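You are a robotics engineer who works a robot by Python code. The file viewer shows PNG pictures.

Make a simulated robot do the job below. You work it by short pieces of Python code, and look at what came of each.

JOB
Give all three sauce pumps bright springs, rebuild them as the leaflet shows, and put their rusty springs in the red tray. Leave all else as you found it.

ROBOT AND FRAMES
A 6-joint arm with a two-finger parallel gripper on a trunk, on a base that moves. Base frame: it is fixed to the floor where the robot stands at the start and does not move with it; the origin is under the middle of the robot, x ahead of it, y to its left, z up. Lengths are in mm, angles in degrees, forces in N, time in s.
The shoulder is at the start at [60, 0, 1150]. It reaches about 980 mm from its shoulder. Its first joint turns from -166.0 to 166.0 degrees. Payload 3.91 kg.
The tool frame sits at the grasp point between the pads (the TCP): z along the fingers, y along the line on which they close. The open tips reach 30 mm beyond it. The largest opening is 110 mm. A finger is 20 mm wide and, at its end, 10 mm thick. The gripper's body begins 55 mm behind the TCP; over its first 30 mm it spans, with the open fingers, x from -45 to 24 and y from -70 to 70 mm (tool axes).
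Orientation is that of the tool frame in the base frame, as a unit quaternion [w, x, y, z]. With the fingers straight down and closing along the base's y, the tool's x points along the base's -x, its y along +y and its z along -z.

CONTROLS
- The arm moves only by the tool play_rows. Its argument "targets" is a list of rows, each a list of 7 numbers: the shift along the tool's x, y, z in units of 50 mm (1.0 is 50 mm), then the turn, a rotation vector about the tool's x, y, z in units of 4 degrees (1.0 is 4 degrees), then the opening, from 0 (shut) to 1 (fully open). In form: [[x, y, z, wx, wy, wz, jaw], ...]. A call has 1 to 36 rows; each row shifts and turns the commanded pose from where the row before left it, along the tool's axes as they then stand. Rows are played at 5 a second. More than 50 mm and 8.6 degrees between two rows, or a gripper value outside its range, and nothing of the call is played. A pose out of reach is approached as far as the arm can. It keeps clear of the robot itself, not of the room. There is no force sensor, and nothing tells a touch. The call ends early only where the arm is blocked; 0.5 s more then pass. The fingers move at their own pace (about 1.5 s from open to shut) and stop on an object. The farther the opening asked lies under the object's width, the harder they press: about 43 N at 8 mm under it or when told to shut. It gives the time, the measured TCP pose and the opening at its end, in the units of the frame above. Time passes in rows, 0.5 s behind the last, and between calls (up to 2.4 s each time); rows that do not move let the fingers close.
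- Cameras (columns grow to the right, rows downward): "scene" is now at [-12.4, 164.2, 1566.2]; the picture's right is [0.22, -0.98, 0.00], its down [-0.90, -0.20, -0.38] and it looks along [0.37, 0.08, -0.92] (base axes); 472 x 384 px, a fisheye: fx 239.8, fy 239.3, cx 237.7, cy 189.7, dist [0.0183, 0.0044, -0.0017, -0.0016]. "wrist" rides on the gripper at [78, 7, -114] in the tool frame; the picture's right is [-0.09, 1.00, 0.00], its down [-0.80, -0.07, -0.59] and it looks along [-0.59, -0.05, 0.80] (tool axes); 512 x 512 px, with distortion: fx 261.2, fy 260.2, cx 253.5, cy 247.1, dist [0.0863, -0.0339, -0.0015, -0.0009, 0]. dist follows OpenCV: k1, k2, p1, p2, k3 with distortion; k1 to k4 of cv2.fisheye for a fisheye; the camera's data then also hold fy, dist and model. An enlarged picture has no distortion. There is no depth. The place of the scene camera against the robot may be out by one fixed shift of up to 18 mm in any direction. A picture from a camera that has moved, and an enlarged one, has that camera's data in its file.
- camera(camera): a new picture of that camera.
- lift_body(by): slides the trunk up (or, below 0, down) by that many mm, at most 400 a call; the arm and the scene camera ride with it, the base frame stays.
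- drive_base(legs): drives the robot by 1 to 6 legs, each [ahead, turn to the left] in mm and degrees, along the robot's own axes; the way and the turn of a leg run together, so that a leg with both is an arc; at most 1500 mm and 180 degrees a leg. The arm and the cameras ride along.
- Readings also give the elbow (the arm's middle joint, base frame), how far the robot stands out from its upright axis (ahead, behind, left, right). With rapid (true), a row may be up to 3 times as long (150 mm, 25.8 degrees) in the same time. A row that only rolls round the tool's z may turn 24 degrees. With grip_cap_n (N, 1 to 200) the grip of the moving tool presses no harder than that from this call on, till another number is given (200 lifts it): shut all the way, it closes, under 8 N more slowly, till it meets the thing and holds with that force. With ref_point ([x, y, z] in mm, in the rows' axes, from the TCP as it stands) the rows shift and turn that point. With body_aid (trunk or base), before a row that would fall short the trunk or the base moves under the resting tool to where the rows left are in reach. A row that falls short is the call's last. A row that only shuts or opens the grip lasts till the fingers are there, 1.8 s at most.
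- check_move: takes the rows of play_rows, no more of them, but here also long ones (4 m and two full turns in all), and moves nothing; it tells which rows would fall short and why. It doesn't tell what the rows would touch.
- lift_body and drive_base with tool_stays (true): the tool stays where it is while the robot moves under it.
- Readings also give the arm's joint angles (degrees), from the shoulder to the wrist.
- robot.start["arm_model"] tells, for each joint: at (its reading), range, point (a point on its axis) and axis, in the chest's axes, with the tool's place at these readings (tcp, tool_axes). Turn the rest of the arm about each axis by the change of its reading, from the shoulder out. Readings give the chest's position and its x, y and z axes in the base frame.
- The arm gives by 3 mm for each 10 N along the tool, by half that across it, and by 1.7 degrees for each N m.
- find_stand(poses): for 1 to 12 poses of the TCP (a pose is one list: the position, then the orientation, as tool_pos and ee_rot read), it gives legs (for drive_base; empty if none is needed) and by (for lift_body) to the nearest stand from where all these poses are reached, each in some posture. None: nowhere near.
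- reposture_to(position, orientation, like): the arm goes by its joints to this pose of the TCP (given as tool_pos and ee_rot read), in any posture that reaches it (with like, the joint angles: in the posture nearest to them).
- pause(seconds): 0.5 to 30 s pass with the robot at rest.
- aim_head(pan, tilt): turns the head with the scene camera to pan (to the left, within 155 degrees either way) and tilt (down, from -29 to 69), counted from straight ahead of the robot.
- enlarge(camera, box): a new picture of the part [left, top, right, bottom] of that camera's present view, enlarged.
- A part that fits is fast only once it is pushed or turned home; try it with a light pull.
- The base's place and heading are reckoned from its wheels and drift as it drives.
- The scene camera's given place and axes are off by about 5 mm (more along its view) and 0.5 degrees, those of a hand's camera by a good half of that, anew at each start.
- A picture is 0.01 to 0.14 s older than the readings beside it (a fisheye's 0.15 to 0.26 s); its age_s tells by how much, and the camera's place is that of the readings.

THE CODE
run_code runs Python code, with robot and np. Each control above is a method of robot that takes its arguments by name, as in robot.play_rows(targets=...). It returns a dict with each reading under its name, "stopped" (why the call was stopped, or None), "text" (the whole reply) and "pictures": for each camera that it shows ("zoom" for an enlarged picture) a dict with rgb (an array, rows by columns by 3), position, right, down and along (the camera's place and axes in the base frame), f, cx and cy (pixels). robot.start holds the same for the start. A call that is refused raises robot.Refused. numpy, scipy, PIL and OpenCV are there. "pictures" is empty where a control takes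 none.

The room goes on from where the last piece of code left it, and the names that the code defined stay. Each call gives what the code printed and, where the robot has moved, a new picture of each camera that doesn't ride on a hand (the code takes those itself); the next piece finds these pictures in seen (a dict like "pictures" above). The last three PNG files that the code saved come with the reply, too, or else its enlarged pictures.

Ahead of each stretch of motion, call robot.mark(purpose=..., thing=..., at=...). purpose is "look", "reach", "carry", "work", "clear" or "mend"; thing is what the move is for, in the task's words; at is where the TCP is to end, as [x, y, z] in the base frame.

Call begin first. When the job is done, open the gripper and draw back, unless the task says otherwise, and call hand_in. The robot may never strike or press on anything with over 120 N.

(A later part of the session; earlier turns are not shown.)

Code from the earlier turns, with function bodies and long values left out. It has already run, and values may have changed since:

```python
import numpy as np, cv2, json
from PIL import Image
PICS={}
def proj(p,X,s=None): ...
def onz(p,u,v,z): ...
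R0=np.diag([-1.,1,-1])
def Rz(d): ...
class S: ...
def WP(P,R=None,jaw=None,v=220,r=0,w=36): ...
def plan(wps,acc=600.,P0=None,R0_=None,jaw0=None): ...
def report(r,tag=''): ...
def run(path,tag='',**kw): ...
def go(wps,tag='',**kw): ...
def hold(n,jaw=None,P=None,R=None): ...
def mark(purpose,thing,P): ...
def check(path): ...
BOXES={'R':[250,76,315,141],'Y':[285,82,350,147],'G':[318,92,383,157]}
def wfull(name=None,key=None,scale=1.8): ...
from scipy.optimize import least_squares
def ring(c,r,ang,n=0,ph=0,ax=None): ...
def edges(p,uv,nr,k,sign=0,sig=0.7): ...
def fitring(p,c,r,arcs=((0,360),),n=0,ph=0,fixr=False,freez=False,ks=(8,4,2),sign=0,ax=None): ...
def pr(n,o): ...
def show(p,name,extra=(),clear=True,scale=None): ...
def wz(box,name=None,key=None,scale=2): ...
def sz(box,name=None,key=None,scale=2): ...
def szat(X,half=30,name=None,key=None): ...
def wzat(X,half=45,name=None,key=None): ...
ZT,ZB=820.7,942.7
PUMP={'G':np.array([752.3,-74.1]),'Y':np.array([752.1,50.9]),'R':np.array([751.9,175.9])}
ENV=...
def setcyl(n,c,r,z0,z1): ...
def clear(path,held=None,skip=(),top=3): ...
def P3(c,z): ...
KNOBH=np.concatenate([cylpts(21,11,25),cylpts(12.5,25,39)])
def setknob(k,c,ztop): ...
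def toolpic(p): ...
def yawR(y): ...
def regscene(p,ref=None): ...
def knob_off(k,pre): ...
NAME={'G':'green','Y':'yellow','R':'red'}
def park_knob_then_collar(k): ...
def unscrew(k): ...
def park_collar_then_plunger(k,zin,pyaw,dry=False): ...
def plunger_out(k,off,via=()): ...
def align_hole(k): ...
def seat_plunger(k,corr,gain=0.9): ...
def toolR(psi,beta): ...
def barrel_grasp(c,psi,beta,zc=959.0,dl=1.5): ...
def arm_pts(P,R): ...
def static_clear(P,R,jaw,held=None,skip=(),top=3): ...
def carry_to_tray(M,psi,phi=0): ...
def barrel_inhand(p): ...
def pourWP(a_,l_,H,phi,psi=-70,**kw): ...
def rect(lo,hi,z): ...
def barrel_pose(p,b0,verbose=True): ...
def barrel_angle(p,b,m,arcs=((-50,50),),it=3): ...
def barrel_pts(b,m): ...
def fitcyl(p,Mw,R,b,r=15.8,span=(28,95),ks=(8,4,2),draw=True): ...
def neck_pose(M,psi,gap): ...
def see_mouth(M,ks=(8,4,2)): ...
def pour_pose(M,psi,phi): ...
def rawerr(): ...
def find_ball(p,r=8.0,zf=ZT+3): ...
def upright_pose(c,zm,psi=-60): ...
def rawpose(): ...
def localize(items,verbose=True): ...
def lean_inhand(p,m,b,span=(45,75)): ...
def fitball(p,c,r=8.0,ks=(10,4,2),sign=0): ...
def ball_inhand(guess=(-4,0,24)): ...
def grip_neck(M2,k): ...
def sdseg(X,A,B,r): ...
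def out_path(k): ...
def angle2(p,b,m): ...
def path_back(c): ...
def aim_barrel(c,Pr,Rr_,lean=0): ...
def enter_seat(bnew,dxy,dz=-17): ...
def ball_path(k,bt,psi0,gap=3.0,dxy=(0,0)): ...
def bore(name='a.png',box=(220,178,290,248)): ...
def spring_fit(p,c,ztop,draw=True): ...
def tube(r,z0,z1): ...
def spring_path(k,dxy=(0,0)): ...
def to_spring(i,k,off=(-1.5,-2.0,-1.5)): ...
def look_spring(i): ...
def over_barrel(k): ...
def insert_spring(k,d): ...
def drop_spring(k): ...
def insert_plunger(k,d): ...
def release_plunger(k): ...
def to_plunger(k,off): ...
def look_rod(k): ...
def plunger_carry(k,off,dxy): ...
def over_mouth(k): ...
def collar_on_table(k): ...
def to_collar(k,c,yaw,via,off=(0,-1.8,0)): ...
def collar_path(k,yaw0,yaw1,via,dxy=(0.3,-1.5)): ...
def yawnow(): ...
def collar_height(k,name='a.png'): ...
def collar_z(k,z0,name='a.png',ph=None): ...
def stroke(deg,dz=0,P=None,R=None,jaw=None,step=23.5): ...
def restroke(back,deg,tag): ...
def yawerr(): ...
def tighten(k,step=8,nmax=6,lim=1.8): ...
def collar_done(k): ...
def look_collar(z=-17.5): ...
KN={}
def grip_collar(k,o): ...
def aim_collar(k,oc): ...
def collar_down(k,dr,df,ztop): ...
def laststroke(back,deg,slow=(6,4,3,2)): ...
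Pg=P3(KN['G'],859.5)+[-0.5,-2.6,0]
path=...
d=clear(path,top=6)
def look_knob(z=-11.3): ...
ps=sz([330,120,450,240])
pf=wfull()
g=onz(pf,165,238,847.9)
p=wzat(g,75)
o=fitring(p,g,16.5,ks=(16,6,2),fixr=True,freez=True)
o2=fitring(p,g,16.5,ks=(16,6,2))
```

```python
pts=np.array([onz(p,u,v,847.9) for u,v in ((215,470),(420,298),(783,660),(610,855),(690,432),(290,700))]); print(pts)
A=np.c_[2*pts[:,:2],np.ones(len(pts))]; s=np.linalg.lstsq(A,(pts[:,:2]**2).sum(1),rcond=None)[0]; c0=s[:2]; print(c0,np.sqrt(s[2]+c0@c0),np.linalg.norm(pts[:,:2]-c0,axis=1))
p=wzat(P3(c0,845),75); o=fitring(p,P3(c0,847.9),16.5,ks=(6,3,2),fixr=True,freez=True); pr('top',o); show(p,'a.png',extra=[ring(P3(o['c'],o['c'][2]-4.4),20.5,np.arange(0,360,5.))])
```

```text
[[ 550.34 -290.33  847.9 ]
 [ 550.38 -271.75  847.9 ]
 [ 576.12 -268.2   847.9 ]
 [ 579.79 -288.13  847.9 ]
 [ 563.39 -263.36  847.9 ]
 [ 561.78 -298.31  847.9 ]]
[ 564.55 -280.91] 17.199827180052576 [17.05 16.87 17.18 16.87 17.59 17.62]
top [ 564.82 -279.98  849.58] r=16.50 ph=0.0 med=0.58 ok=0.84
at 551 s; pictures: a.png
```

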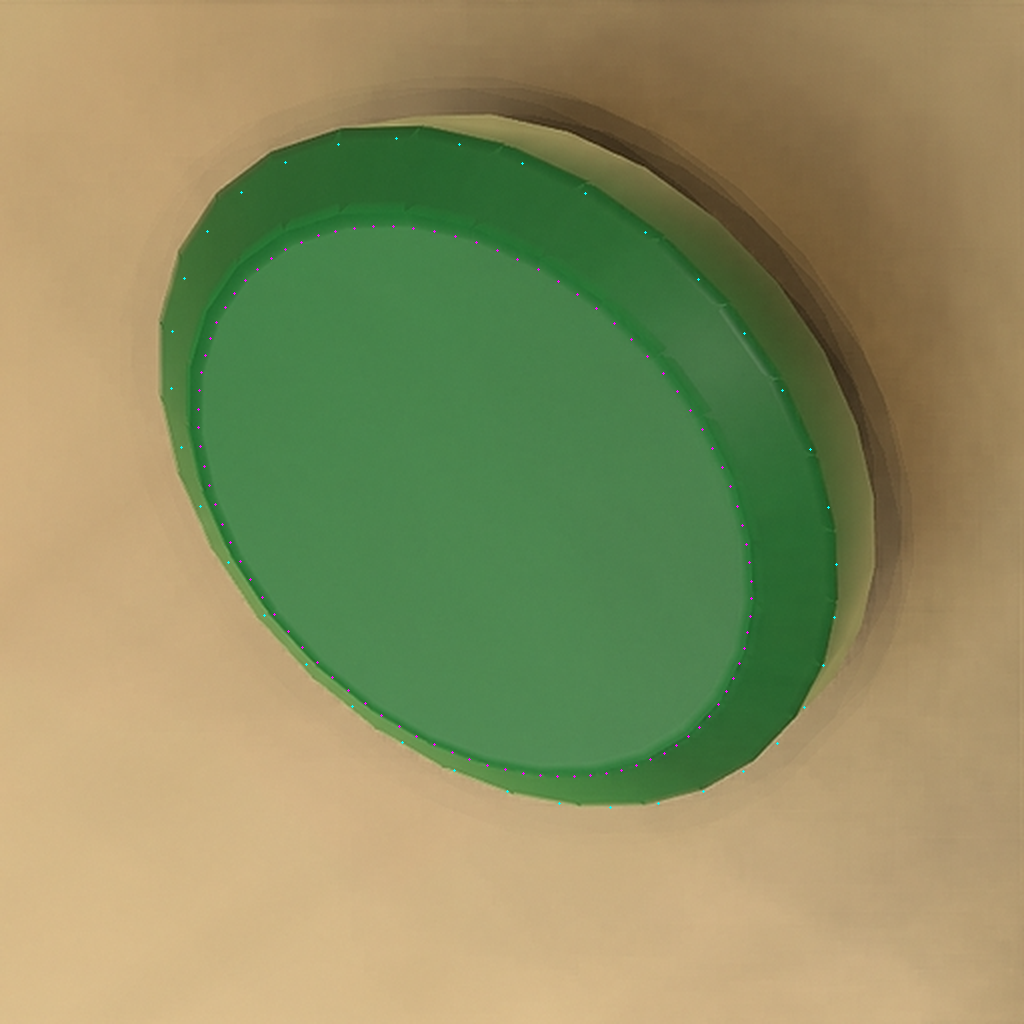

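```python
KN['G']=np.array([564.8,-280.0]); setknob('G',KN['G'],847.9)
Pg=P3(KN['G'],860.5)
path=plan([WP(S.P+[-8,-4,38],r=18,v=150),WP(Pg+[0,0,42],r=14,v=180),WP(Pg,v=70)])
d=clear(path,top=4); check(path); assert d>5
mark('mend','green knob',Pg)
run(path,'at knob G'); print(rawerr())
o0,o=look_knob()
```

```text
rows 8 clear: [(('fing', 'knobG'), np.float64(9.1), 6), (('fing', 'table'), np.float64(9.8), 7), (('fing', 'knobY'), np.float64(32.3), 7), (('body', 'box'), np.float64(40.5), 0)]
8 every row is in reach
at knob G t=553.0 cmd=[ 564.8 -280.   860.5] err=[ 0.79  4.69 -1.4 ] rot=[ 0.47  0.05 -0.24] grip=60.4 J=[44.2, 43.4, 0.0, 122.9, 1.0, 14.1, -19.7] chestz=1150.0 stopped=None
(array([ 0.52,  4.37, -0.1 ]), array([ 0.37,  0.16, -0.31]))
rim [ -1.56  -1.81 -15.7 ] r=20.50 ph=0.0 med=0.34 ok=1.00
knob top [-2.89 -0.89 -8.32] r=16.50 ph=0.0 med=0.56 ok=0.78
at 553 s; pictures: scene, a.png
```

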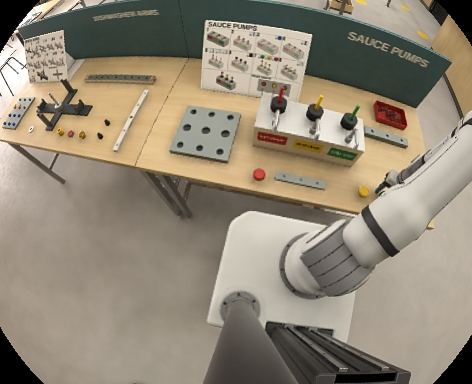

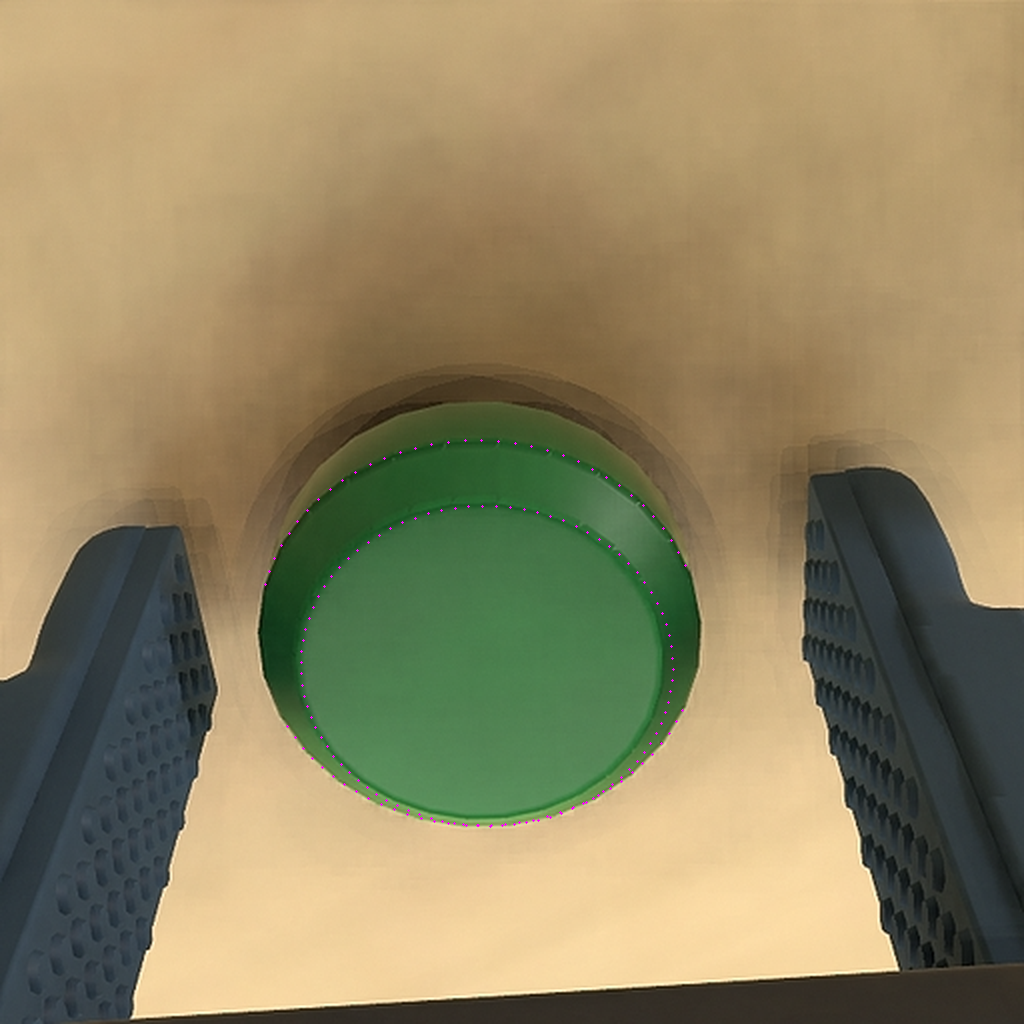

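```python
def rodtop(k,name=None):
    ps=regscene(szat(P3(PUMP[k],1010),24)); c=np.array(PUMP[k]); d=c-ps['position'][:2]; th=np.degrees(np.arctan2(d[1],d[0]))
    o=fitring(ps,P3(c,1043.5),5.95,arcs=((th-95,th+95),),ks=(10,4,2),fixr=True); o2=fitring(ps,P3(c,979.3),26.6,arcs=((th-80,th-20),(th+20,th+80)),ks=(8,4,2),fixr=True,sign=1)
    print(k,'rod top',o['c'][:2]-c,'collar',o2['c'][:2]-c,'med %.2f %.2f'%(o['rms'],o2['rms']),ps['reg'])
    if name: show(ps,name,scale=1)
    return o['c'][:2]-o2['c'][:2]
RT_={k:rodtop(k,'r%s.png'%k) for k in 'GYR'}
Image.fromarray(np.hstack([np.array(Image.open('r%s.png'%k)) for k in 'RYG'])).save('b.png')
def grip_knob(k,o0):
    P1=S.P+S.R@R0.T@np.array([o0['c'][0]+0.3,o0['c'][1],0])*0.9
    mark('reach',NAME[k]+' knob',P1)
    run([(P1,S.R,S.jaw-8),(P1,S.R,0)],'grip knob'); assert 37<S.last['grip_width']<43
    ENV.pop('knob'+k); return look_knob()
o0,o=grip_knob('G',o0); print(rawerr())
```

```text
G rod top [ 0.37 -0.9 ] collar [-0.16  0.33] med 0.25 0.27 (array([0.45, 1.1 ]), 8)
Y rod top [ 0.23 -0.68] collar [-0.85 -0.04] med 0.28 0.24 None
R rod top [ 0.41 -0.04] collar [-0.34 -0.04] med 0.27 0.25 (array([-0.35,  0.65]), 1)
grip knob t=553.8 cmd=[ 563.08 -281.    860.5 ] err=[-0.18  3.53 -1.  ] rot=[ 0.47  0.05 -0.24] grip=40.0 J=[44.6, 43.3, 0.0, 123.1, 1.1, 13.9, -20.2] chestz=1150.0 stopped=None
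rim [  0.65  -0.07 -15.7 ] r=20.50 ph=0.0 med=0.52 ok=0.98
knob top [  1.     0.15 -11.7 ] r=16.50 ph=0.0 med=0.42 ok=0.93
(array([-0.53,  3.71, -0.7 ]), array([ 0.4 ,  0.04, -0.26]))
at 554 s; pictures: scene, rR.png, b.png, a.png
```

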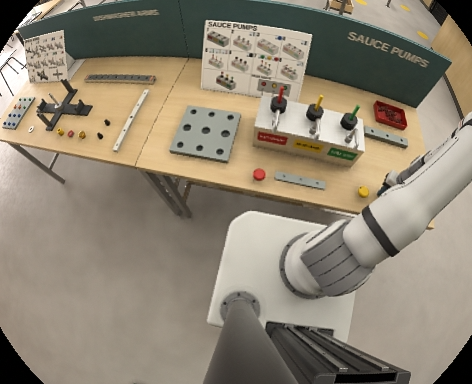

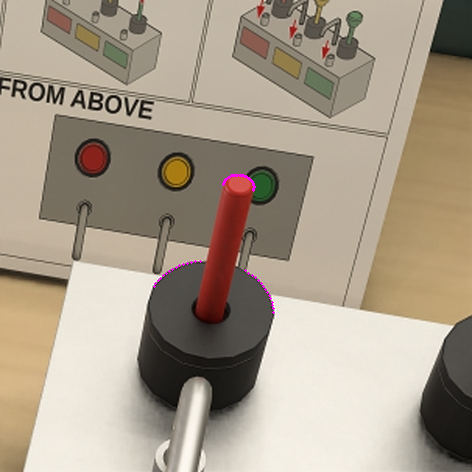

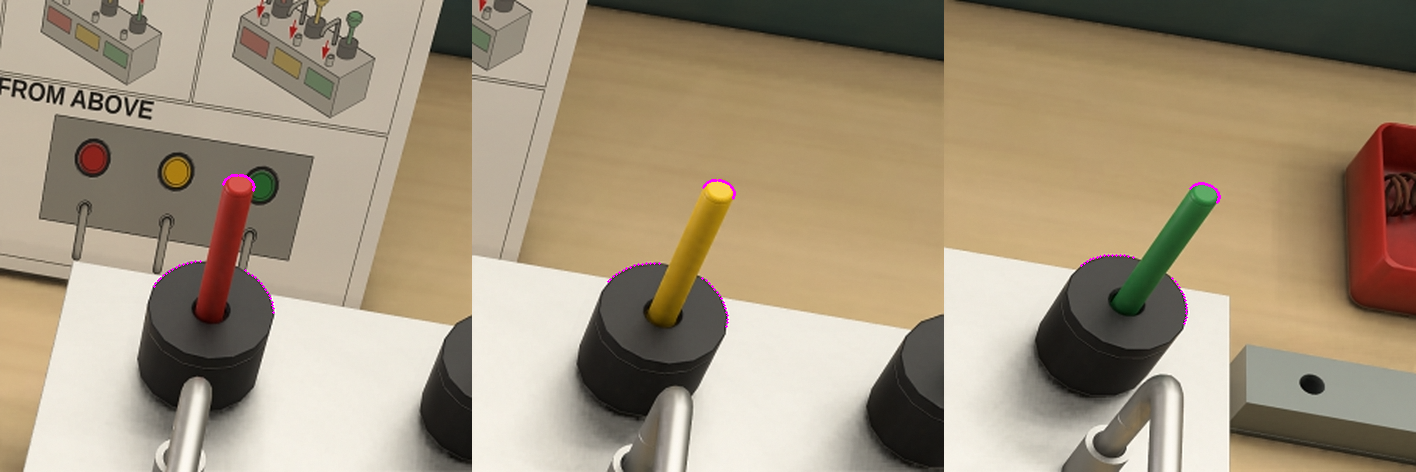

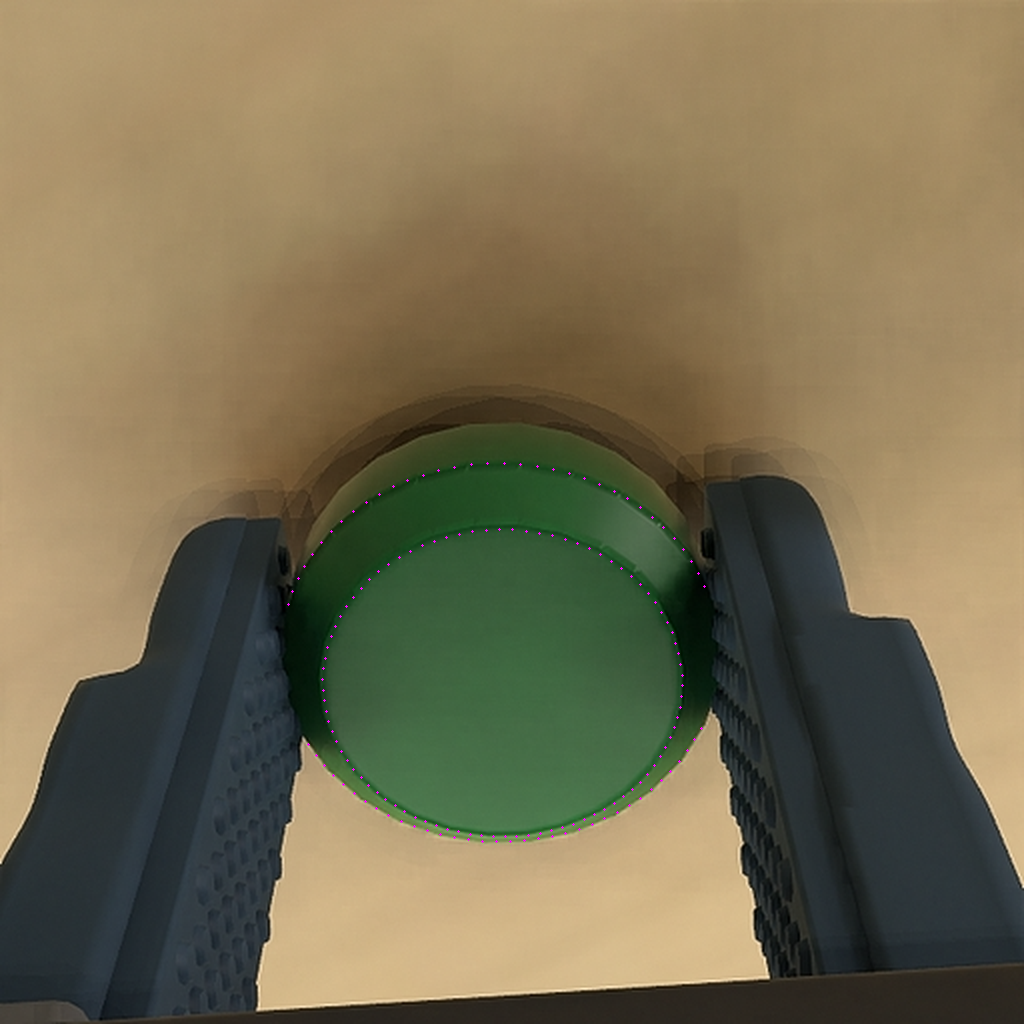

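```python
RODXY={'G':np.array(PUMP['G'])+[0.35,-1.0],'Y':np.array(PUMP['Y'])+[0.45,-0.65],'R':np.array(PUMP['R'])+[0.45,0]}
def knob_carry(k,kc,via,yaw,comp):
    c=RODXY[k]-(Rz(yaw)@np.r_[kc[:2],0])[:2]+comp; zh=1043.5+4+27.2-kc[2]
    path=plan([WP(S.P+[0,0,60],v=170,r=40),WP(via,yawR(yaw),r=60,v=240),WP(P3(c,zh+20),r=12,v=240),WP(P3(c,zh+4),v=60),WP(P3(c,zh),v=25)])
    cl=[static_clear(P,R,40,held=KNOBH,top=1)[0][0] for P,R,j in path]; print(cl); check(path); assert min(c_[0] for c_ in cl[1:-4])>8
    mark('carry',NAME[k]+' knob',P3(PUMP[k],1072))
    run(path+[path[-1]],'knob over '+k); print(rawerr())
def aim_knob(k,kc):
    y=yawnow(); p=wz([185,95,325,235])
    o=fitring(p,P3(S.P[:2],979.3),26.81,arcs=((y+180-85,y+180+85),),ks=(22,8,3),fixr=True,n=16,ph=CPH[k]); pr('collar',o)
    kn=S.P[:2]+(Rz(y)@np.r_[kc[:2],0])[:2]; d=o['c'][:2]+RODXY[k]-PUMP[k]-kn; print('rod - knob',d)
    rod=o['c'][:2]+RODXY[k]-PUMP[k]; n=np.array([-np.sin(np.radians(y)),np.cos(np.radians(y))])
    show(p,'a.png',extra=[np.linspace(P3(o['c'][:2]+s*6.2*n,979.3),P3(rod+s*6.2*n,1043.5),10) for s in (1,-1)])
    ps=regscene(szat(P3(PUMP[k],1045),14)); show(ps,'b.png',extra=[ring(P3(RODXY[k],1043.5+4+27.2),16.5,np.arange(0,360,5.))]); print(ps['reg'])
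    return d
CPH={'R':6.5,'Y':(-142.5+17.5)%22.5,'G':(-83.8+16.9)%22.5}
KC=np.array([0.85,0,-11.7])
knob_carry('G',KC,[690,-190,1105],-25,(0,-2.7))
d=aim_knob('G',KC)
```

```text
[(20.1, 'held', 'table'), (51.7, 'held', 'table'), (76.4, 'fing', 'knobY'), (94.8, 'fing', 'box'), (81.2, 'fing', 'box'), (92.2, 'fing', 'box'), (89.5, 'fing', 'spoutG'), (73.3, 'fing', 'rodG'), (39.7, 'fing', 'rodG'), (23.7, 'held', 'rodG'), (19.3, 'held', 'rodG'), (9.3, 'held', 'rodG'), (3.9, 'held', 'rodG')]
13 every row is in reach
knob over G t=556.7 cmd=[ 751.88  -77.44 1086.4 ] err=[ 0.34  2.14 -1.2 ] rot=[ 0.26  0.2  -0.24] grip=40.0 J=[11.1, 23.9, 0.0, 106.2, 0.2, 50.0, 14.2] chestz=1150.0 stopped=None
(array([1.09, 2.4 , 1.3 ]), array([ 0.18,  0.19, -0.34]))
collar [752.66 -76.46 979.3 ] r=26.81 ph=1.2 med=0.43 ok=0.96
rod - knob [0.36 0.34]
(array([1.3, 1.5]), 4)
at 557 s; pictures: scene, a.png, b.png
```

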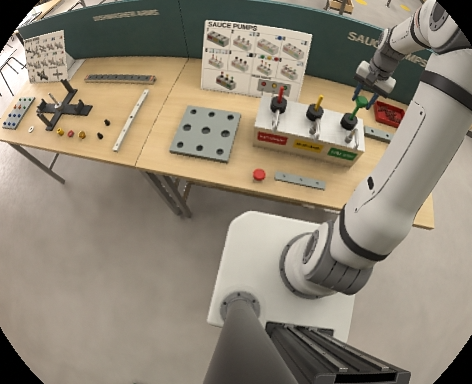

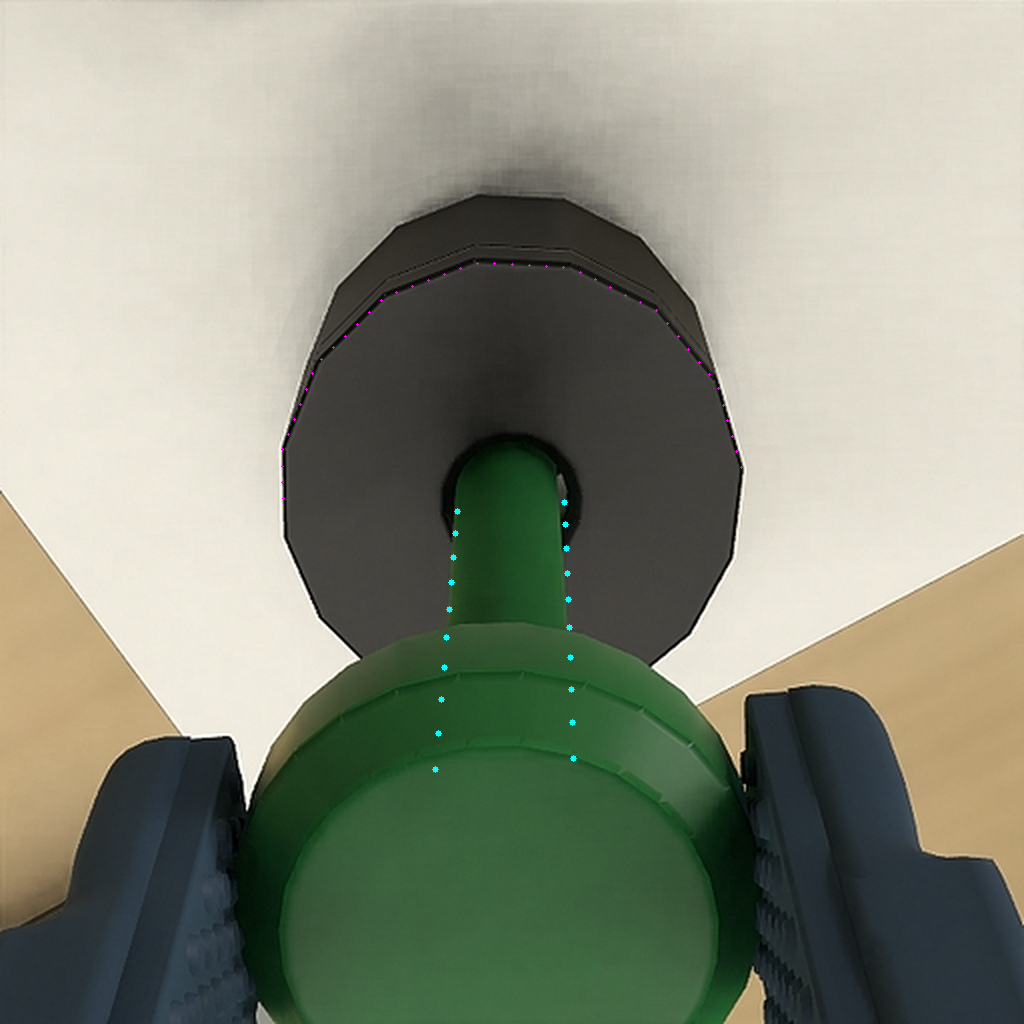

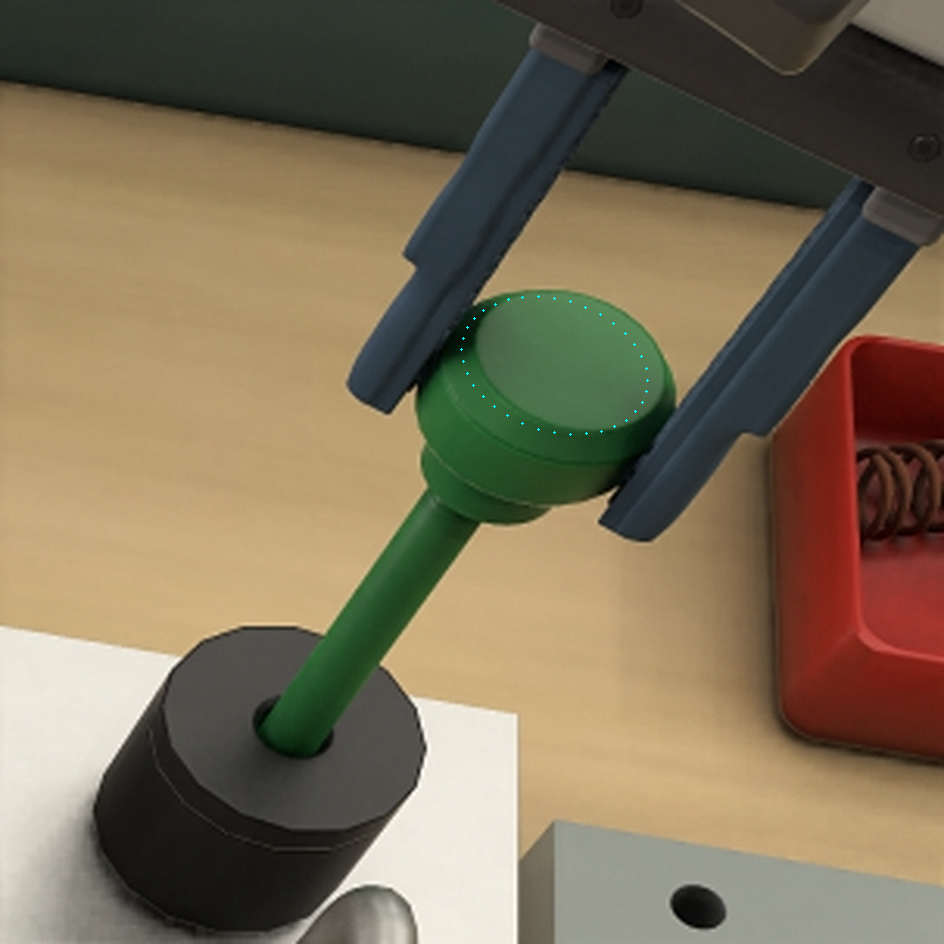

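```python
def scene_knob(k,ztop):
    ps=regscene(szat(P3(PUMP[k],1030),22)); c=RODXY[k]; d=c-ps['position'][:2]; th=np.degrees(np.arctan2(d[1],d[0]))
    o=fitring(ps,P3(c,ztop-4.4),20.5,arcs=((th-60,th+60),),ks=(12,5,2),fixr=True); pr('knob rim',o)
    o2=fitring(ps,P3(o['c'],ztop),16.5,arcs=((th+180-100,th+180+100),),ks=(5,3,2),fixr=True); pr('knob top',o2)
    # rod outline
    n=np.array([-d[1],d[0],0]); n/=np.linalg.norm(n); zs=np.linspace(992,ztop-50,20); x=np.array([0,0,6.0])
    f=lambda x: np.concatenate([proj(ps,np.array([P3(PUMP[k],z)+n*(x[0]+x[1]*(z-1043.5)/64+s*x[2]) for z in zs]),1) for s in (1,-1)])
    for kk in (6,3,2):
        uv=f(x); t=uv[19]-uv[0]; t/=np.linalg.norm(t); nr=np.tile([t[1],-t[0]],(40,1)); E,ok=edges(ps,uv,nr,kk)
        s=least_squares(lambda y:((f(y)-E)*nr).sum(1)[ok],x,loss='cauchy',f_scale=.4); x=s.x
    ps['draw'].append(f(x)); print('rod across view at top %.2f, lean %.2f, r %.2f | knob across view %.2f %.2f along %.2f %.2f'%(*x,(o['c'][:2]-PUMP[k])@n[:2],(o2['c'][:2]-PUMP[k])@n[:2],(o['c'][:2]-PUMP[k])@d/np.linalg.norm(d),(o2['c'][:2]-PUMP[k])@d/np.linalg.norm(d)),'n',n)
    show(ps,'b.png')
scene_knob('G',1074.7)
report(robot.pause(seconds=0.5),'pause'); scene_knob('G',1074.7); d=aim_knob('G',KC); scene_knob('G',1074.7)
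```

```text
knob rim [ 756.9  -78.4 1070.3] r=20.50 ph=0.0 med=0.65 ok=0.97
knob top [ 754.61  -78.19 1074.7 ] r=16.50 ph=0.0 med=0.22 ok=0.91
rod across view at top -0.62, lean -0.50, r 5.92 | knob across view -1.99 -2.75 along 5.98 3.81 n [0.42 0.91 0.  ]
pause t=557.2 cmd=[ 751.88  -77.44 1086.4 ] err=[ 0.04  2.09 -1.  ] rot=[ 0.26  0.2  -0.24] grip=40.0 J=[11.1, 23.9, 0.0, 106.2, 0.2, 50.1, 14.2] chestz=1150.0 stopped=None
knob rim [ 753.47  -76.   1070.3 ] r=20.50 ph=0.0 med=0.72 ok=1.00
knob top [ 751.38  -75.76 1074.7 ] r=16.50 ph=0.0 med=0.23 ok=0.96
rod across view at top -0.51, lean -0.36, r 5.92 | knob across view -1.24 -1.89 along 1.86 -0.14 n [0.42 0.91 0.  ]
collar [752.85 -76.35 979.3 ] r=26.81 ph=0.9 med=0.36 ok=0.94
rod - knob [0.55 0.45]
(array([1.2 , 1.45]), 4)
knob rim [ 753.48  -75.99 1070.3 ] r=20.50 ph=0.0 med=0.71 ok=1.00
knob top [ 751.38  -75.78 1074.7 ] r=16.50 ph=0.0 med=0.21 ok=0.96
rod across view at top -0.43, lean -0.17, r 5.93 | knob across view -1.22 -1.91 along 1.86 -0.14 n [0.42 0.91 0.  ]
at 557 s; pictures: scene, a.png, b.png
```

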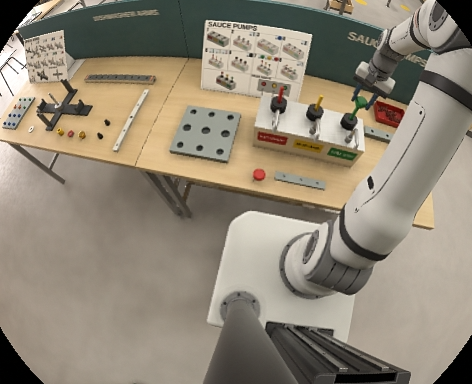

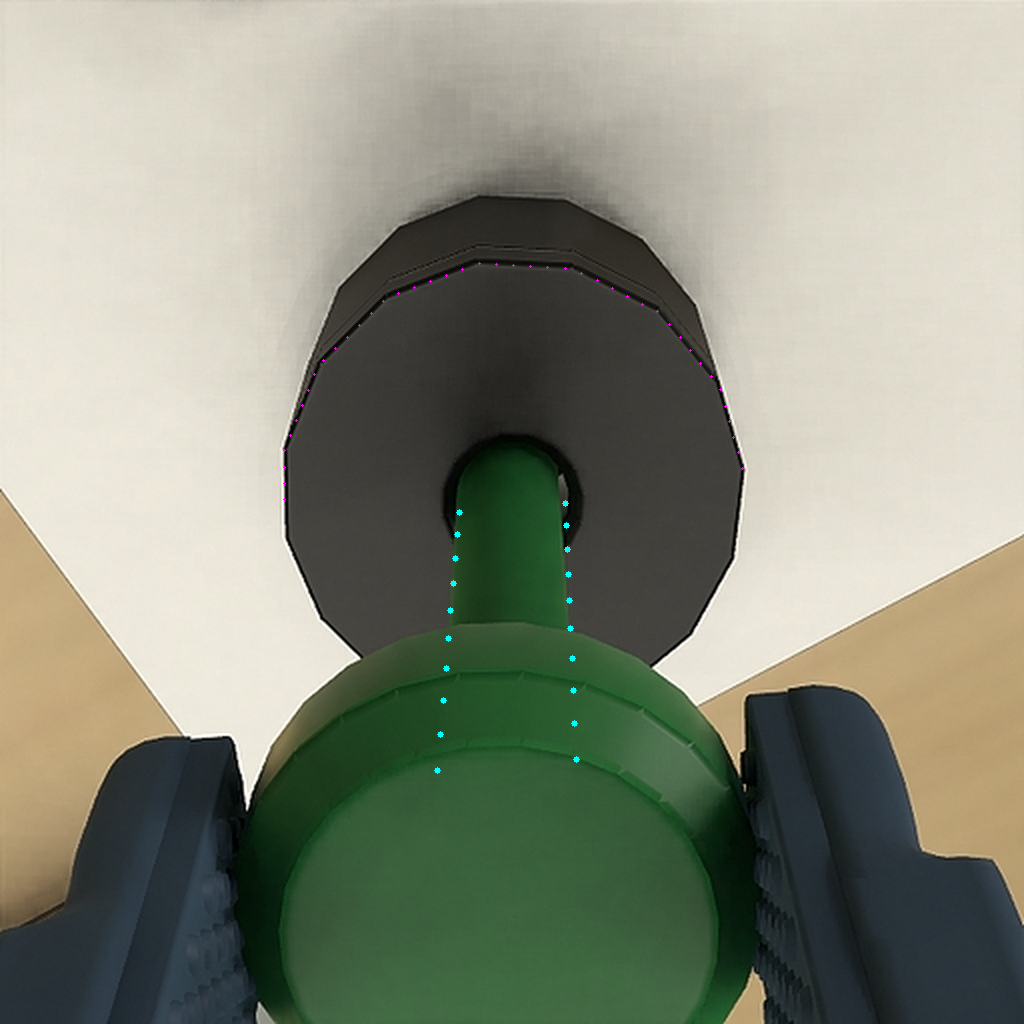

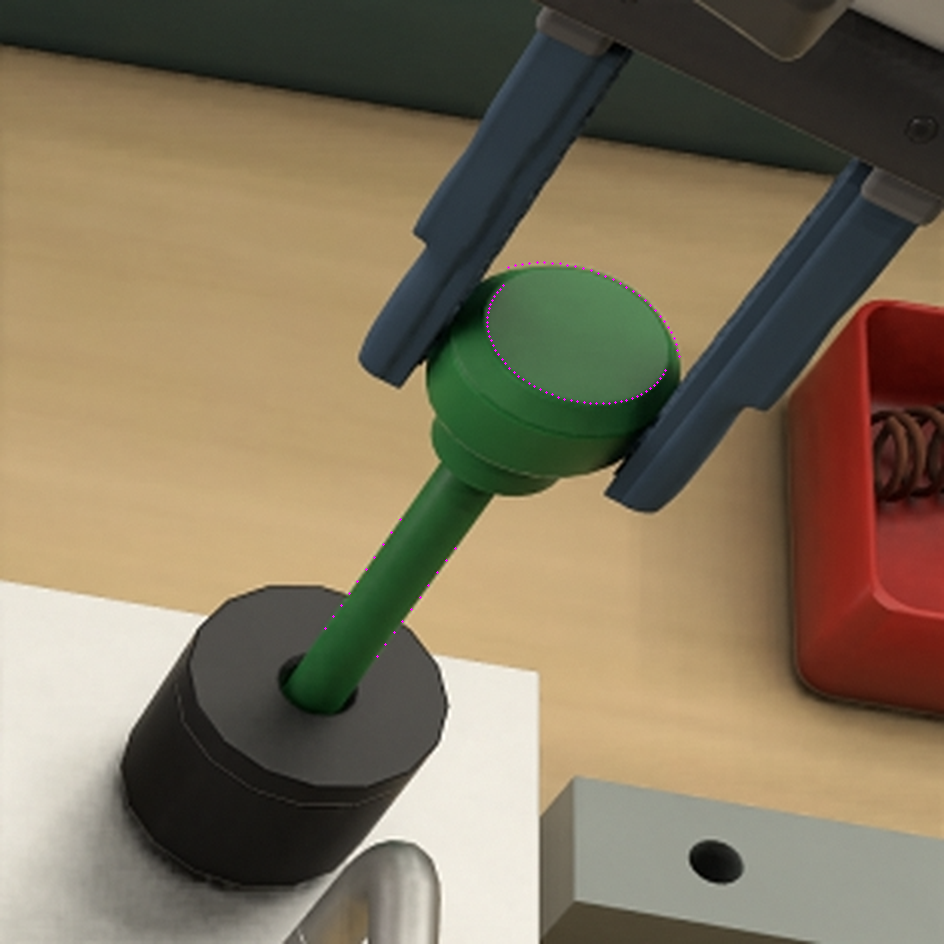

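```python
def zerr(): return (rawerr()[0][2]+S.Pm[2]-S.P[2])/2
P=S.P+[0.6,0.7,0]
mark('work','green knob',P3(P,1066))
go([WP(P3(P,1084.5),v=15,r=1),WP(P3(P,1073),v=22)],'push 1'); print('z err',zerr(),rawerr())
o0,o=look_knob()
ps=regscene(szat(P3(PUMP['G'],1030),22)); show(ps,'b.png',extra=[ring(P3(RODXY['G'],1061.2),16.5,np.arange(0,360,5.))])
```

```text
push 1 t=558.3 cmd=[ 752.48  -76.74 1073.  ] err=[1.37 2.01 0.8 ] rot=[ 0.26  0.2  -0.24] grip=40.0 J=[11.1, 24.9, 0.0, 106.8, 0.3, 48.5, 14.1] chestz=1150.1 stopped=None
z err 1.8999999999998636 (array([0.52, 2.11, 3.  ]), array([ 0.25,  0.06, -0.29]))
rim [  0.79  -0.09 -15.7 ] r=20.50 ph=0.0 med=0.46 ok=0.97
knob top [-0.49  0.42 -8.51] r=16.50 ph=0.0 med=0.70 ok=0.72
at 558 s; pictures: scene, a.png, b.png
```

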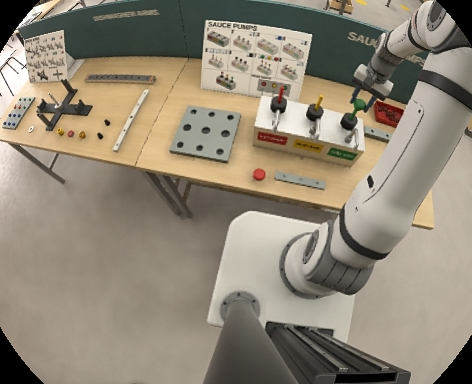

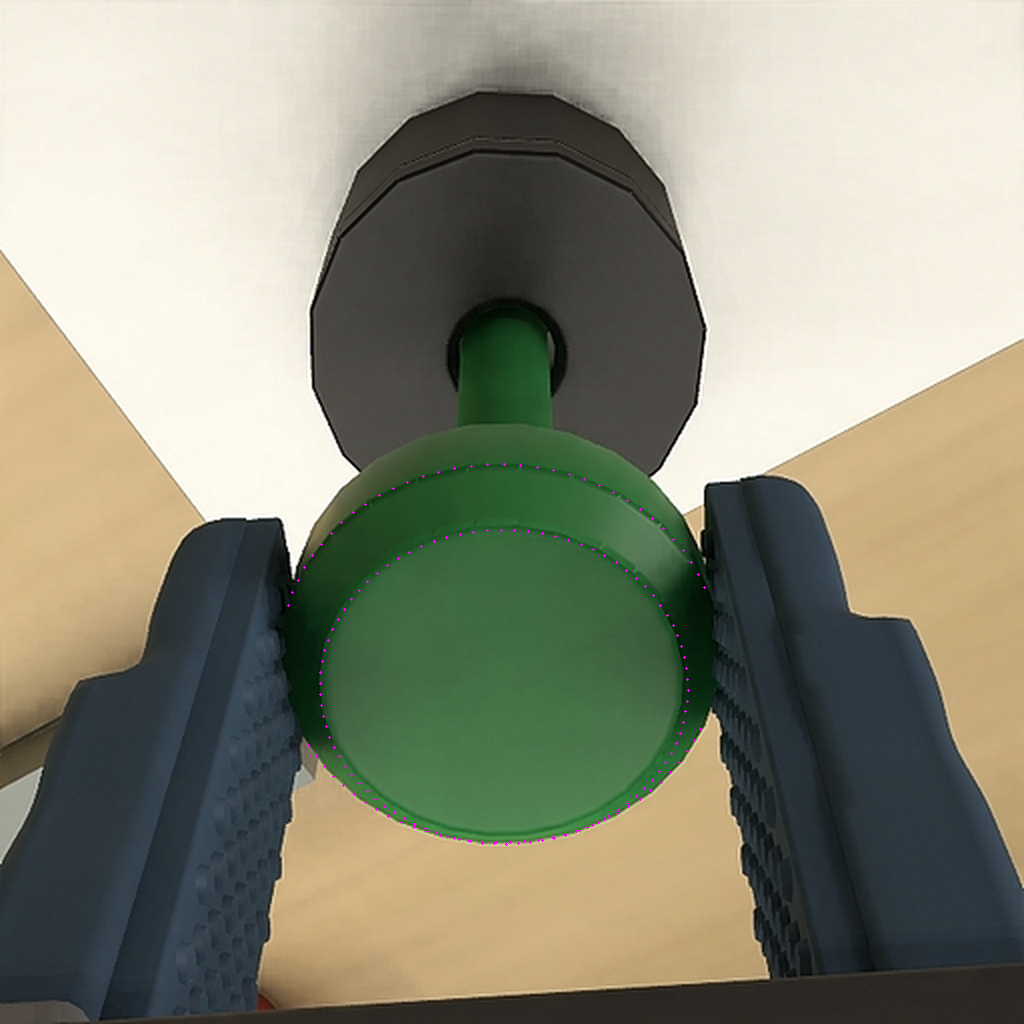

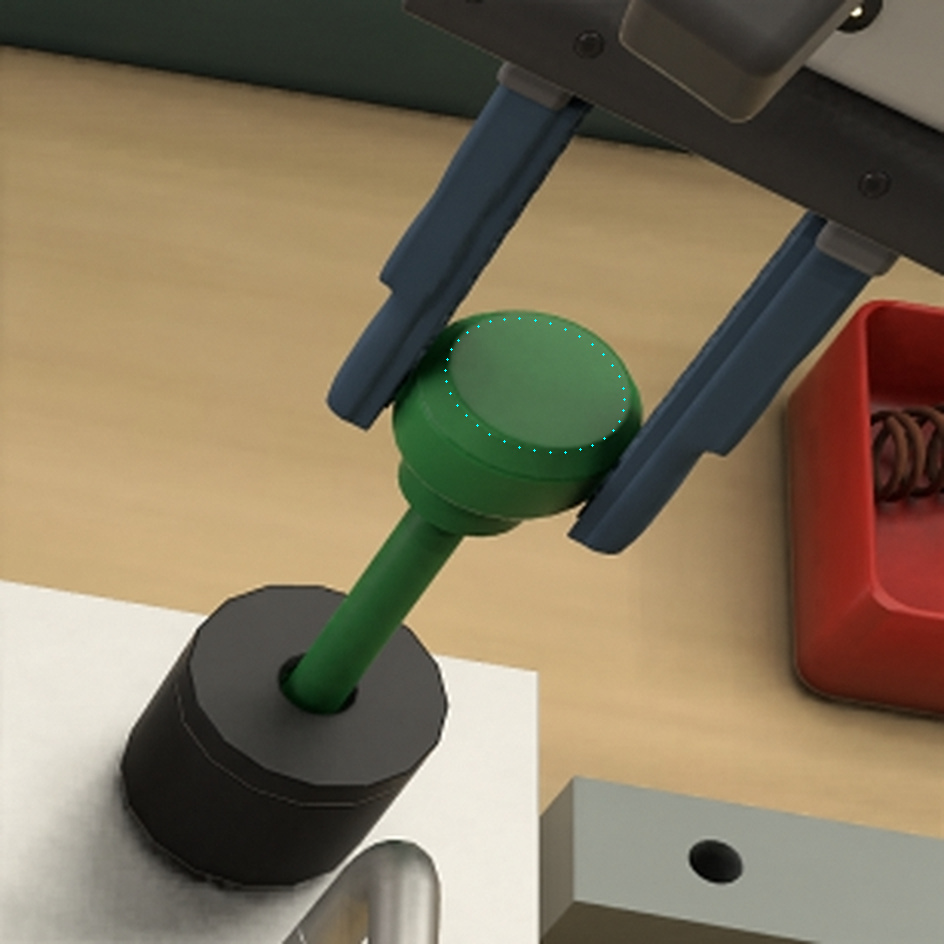

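```python
print(S.P, S.jaw, yawnow(), rawerr(), zerr())
print(KN, RODXY, CPH)
```

```text
[ 752.48  -76.74 1073.  ] 0 -25.000000000000007 (array([0.52, 2.11, 3.  ]), array([ 0.25,  0.06, -0.29])) 1.8999999999998636
{'G': array([ 564.8, -280. ]), 'Y': array([ 560.34, -185.04]), 'R': array([539.19, 194.85])} {'G': array([752.65, -75.1 ]), 'Y': array([752.55,  50.25]), 'R': array([752.35, 175.9 ])} {'R': 6.5, 'Y': 10.0, 'G': 0.5999999999999943}
at 558 s; pictures: none, as the robot has not moved
```

```python
P=S.P.copy()
mark('work','green knob',P3(P[:2],1066))
run([(P3(P[:2],1070),S.R,0),(P3(P[:2],1067.5),S.R,0),(P3(P[:2],1066),S.R,0),(P3(P[:2],1066),S.R,0)],'press')
print(rawerr(),zerr())
o0,o=look_knob()
ps=regscene(szat(P3(PUMP['G'],1030),24)); show(ps,'b.png')
```

```text
press t=559.2 cmd=[ 752.48  -76.74 1066.  ] err=[-0.82  2.97  7.6 ] rot=[ 0.47  0.05 -0.35] grip=40.0 J=[11.1, 25.1, 0.0, 106.8, 0.5, 48.3, 13.9] chestz=1150.1 stopped=None
(array([0.16, 1.85, 8.9 ]), array([ 0.42,  0.03, -0.33])) 8.249999999999773
rim [  0.8   -0.06 -15.7 ] r=20.50 ph=0.0 med=0.37 ok=0.96
knob top [-0.    0.31 -9.29] r=16.50 ph=0.0 med=0.67 ok=0.74
at 559 s; pictures: scene, a.png, b.png
```

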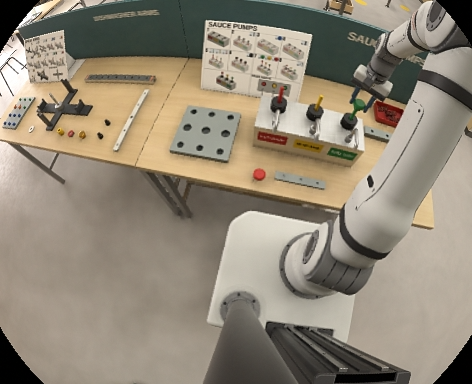

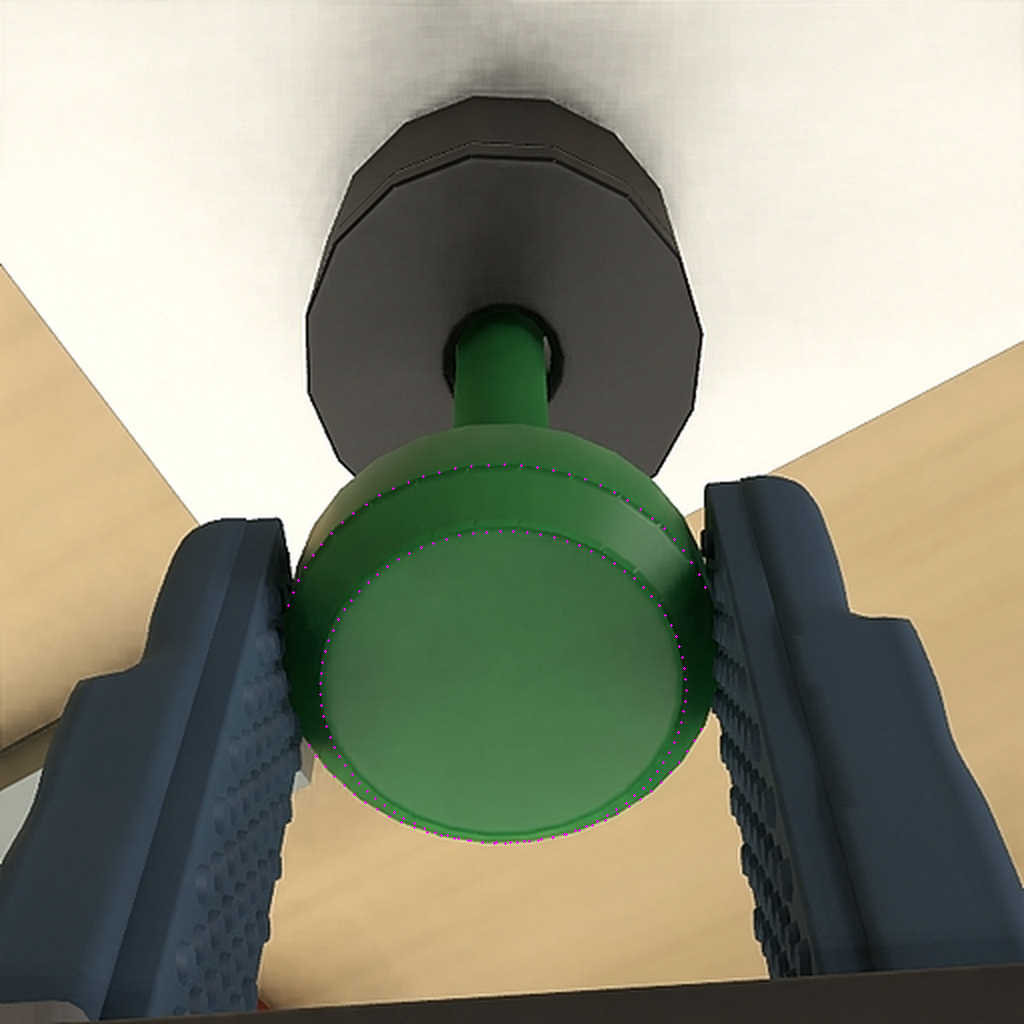

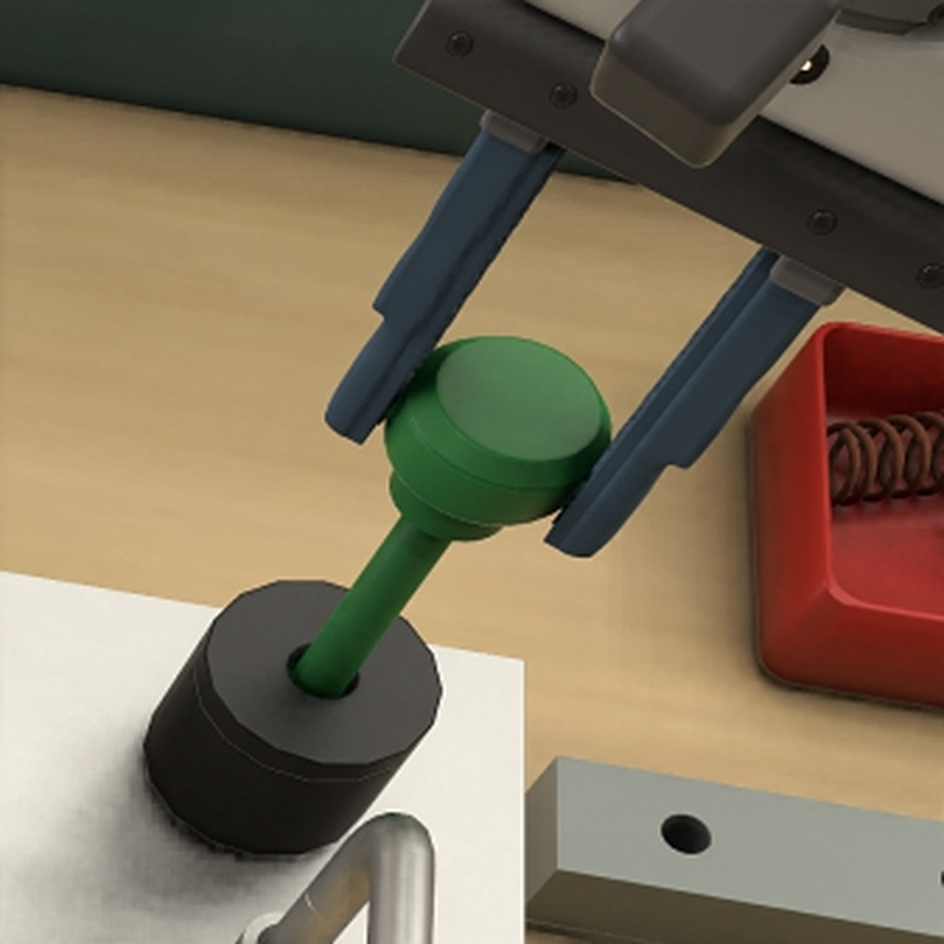

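```python
print(BOXES, PICS['refG']['position'], PICS['refG']['rgb'].shape)
p=sz(BOXES['G']); print(p['position'])
from PIL import Image
Image.fromarray(np.hstack([PICS['refG']['rgb'],p['rgb']])).save('a.png')
```

```text
{'R': [250, 76, 315, 141], 'Y': [285, 82, 350, 147], 'G': [318, 92, 383, 157]} [ 180.    187.78 1562.03] (472, 472, 3)
[ 180.    187.78 1562.03]
at 559 s; pictures: a.png
```

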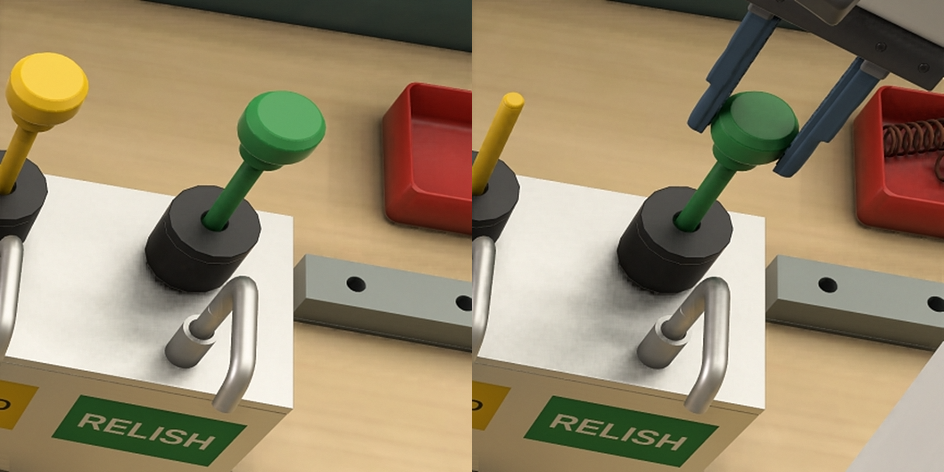

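```python
P=S.P.copy()
mark('work','green knob',P3(P[:2],1107))
path=plan([WP(P3(P[:2],1100),v=70),WP(P3(P[:2],1107),v=25)])
run(path+[path[-1]],'pull check')
print(rawerr(),zerr())
ps=regscene(szat(P3(PUMP['G'],1050),26)); show(ps,'b.png')
```

```text
pull check t=560.5 cmd=[ 752.48  -76.74 1107.  ] err=[ 1.61  2.35 -1.6 ] rot=[ 0.29  0.42 -0.35] grip=40.0 J=[11.0, 22.5, 0.0, 104.8, 0.3, 53.1, 14.2] chestz=1150.6 stopped=None
(array([2.32, 2.3 , 1.2 ]), array([ 0.37,  0.42, -0.23])) -0.20000000000015916
at 561 s; pictures: scene, b.png
```

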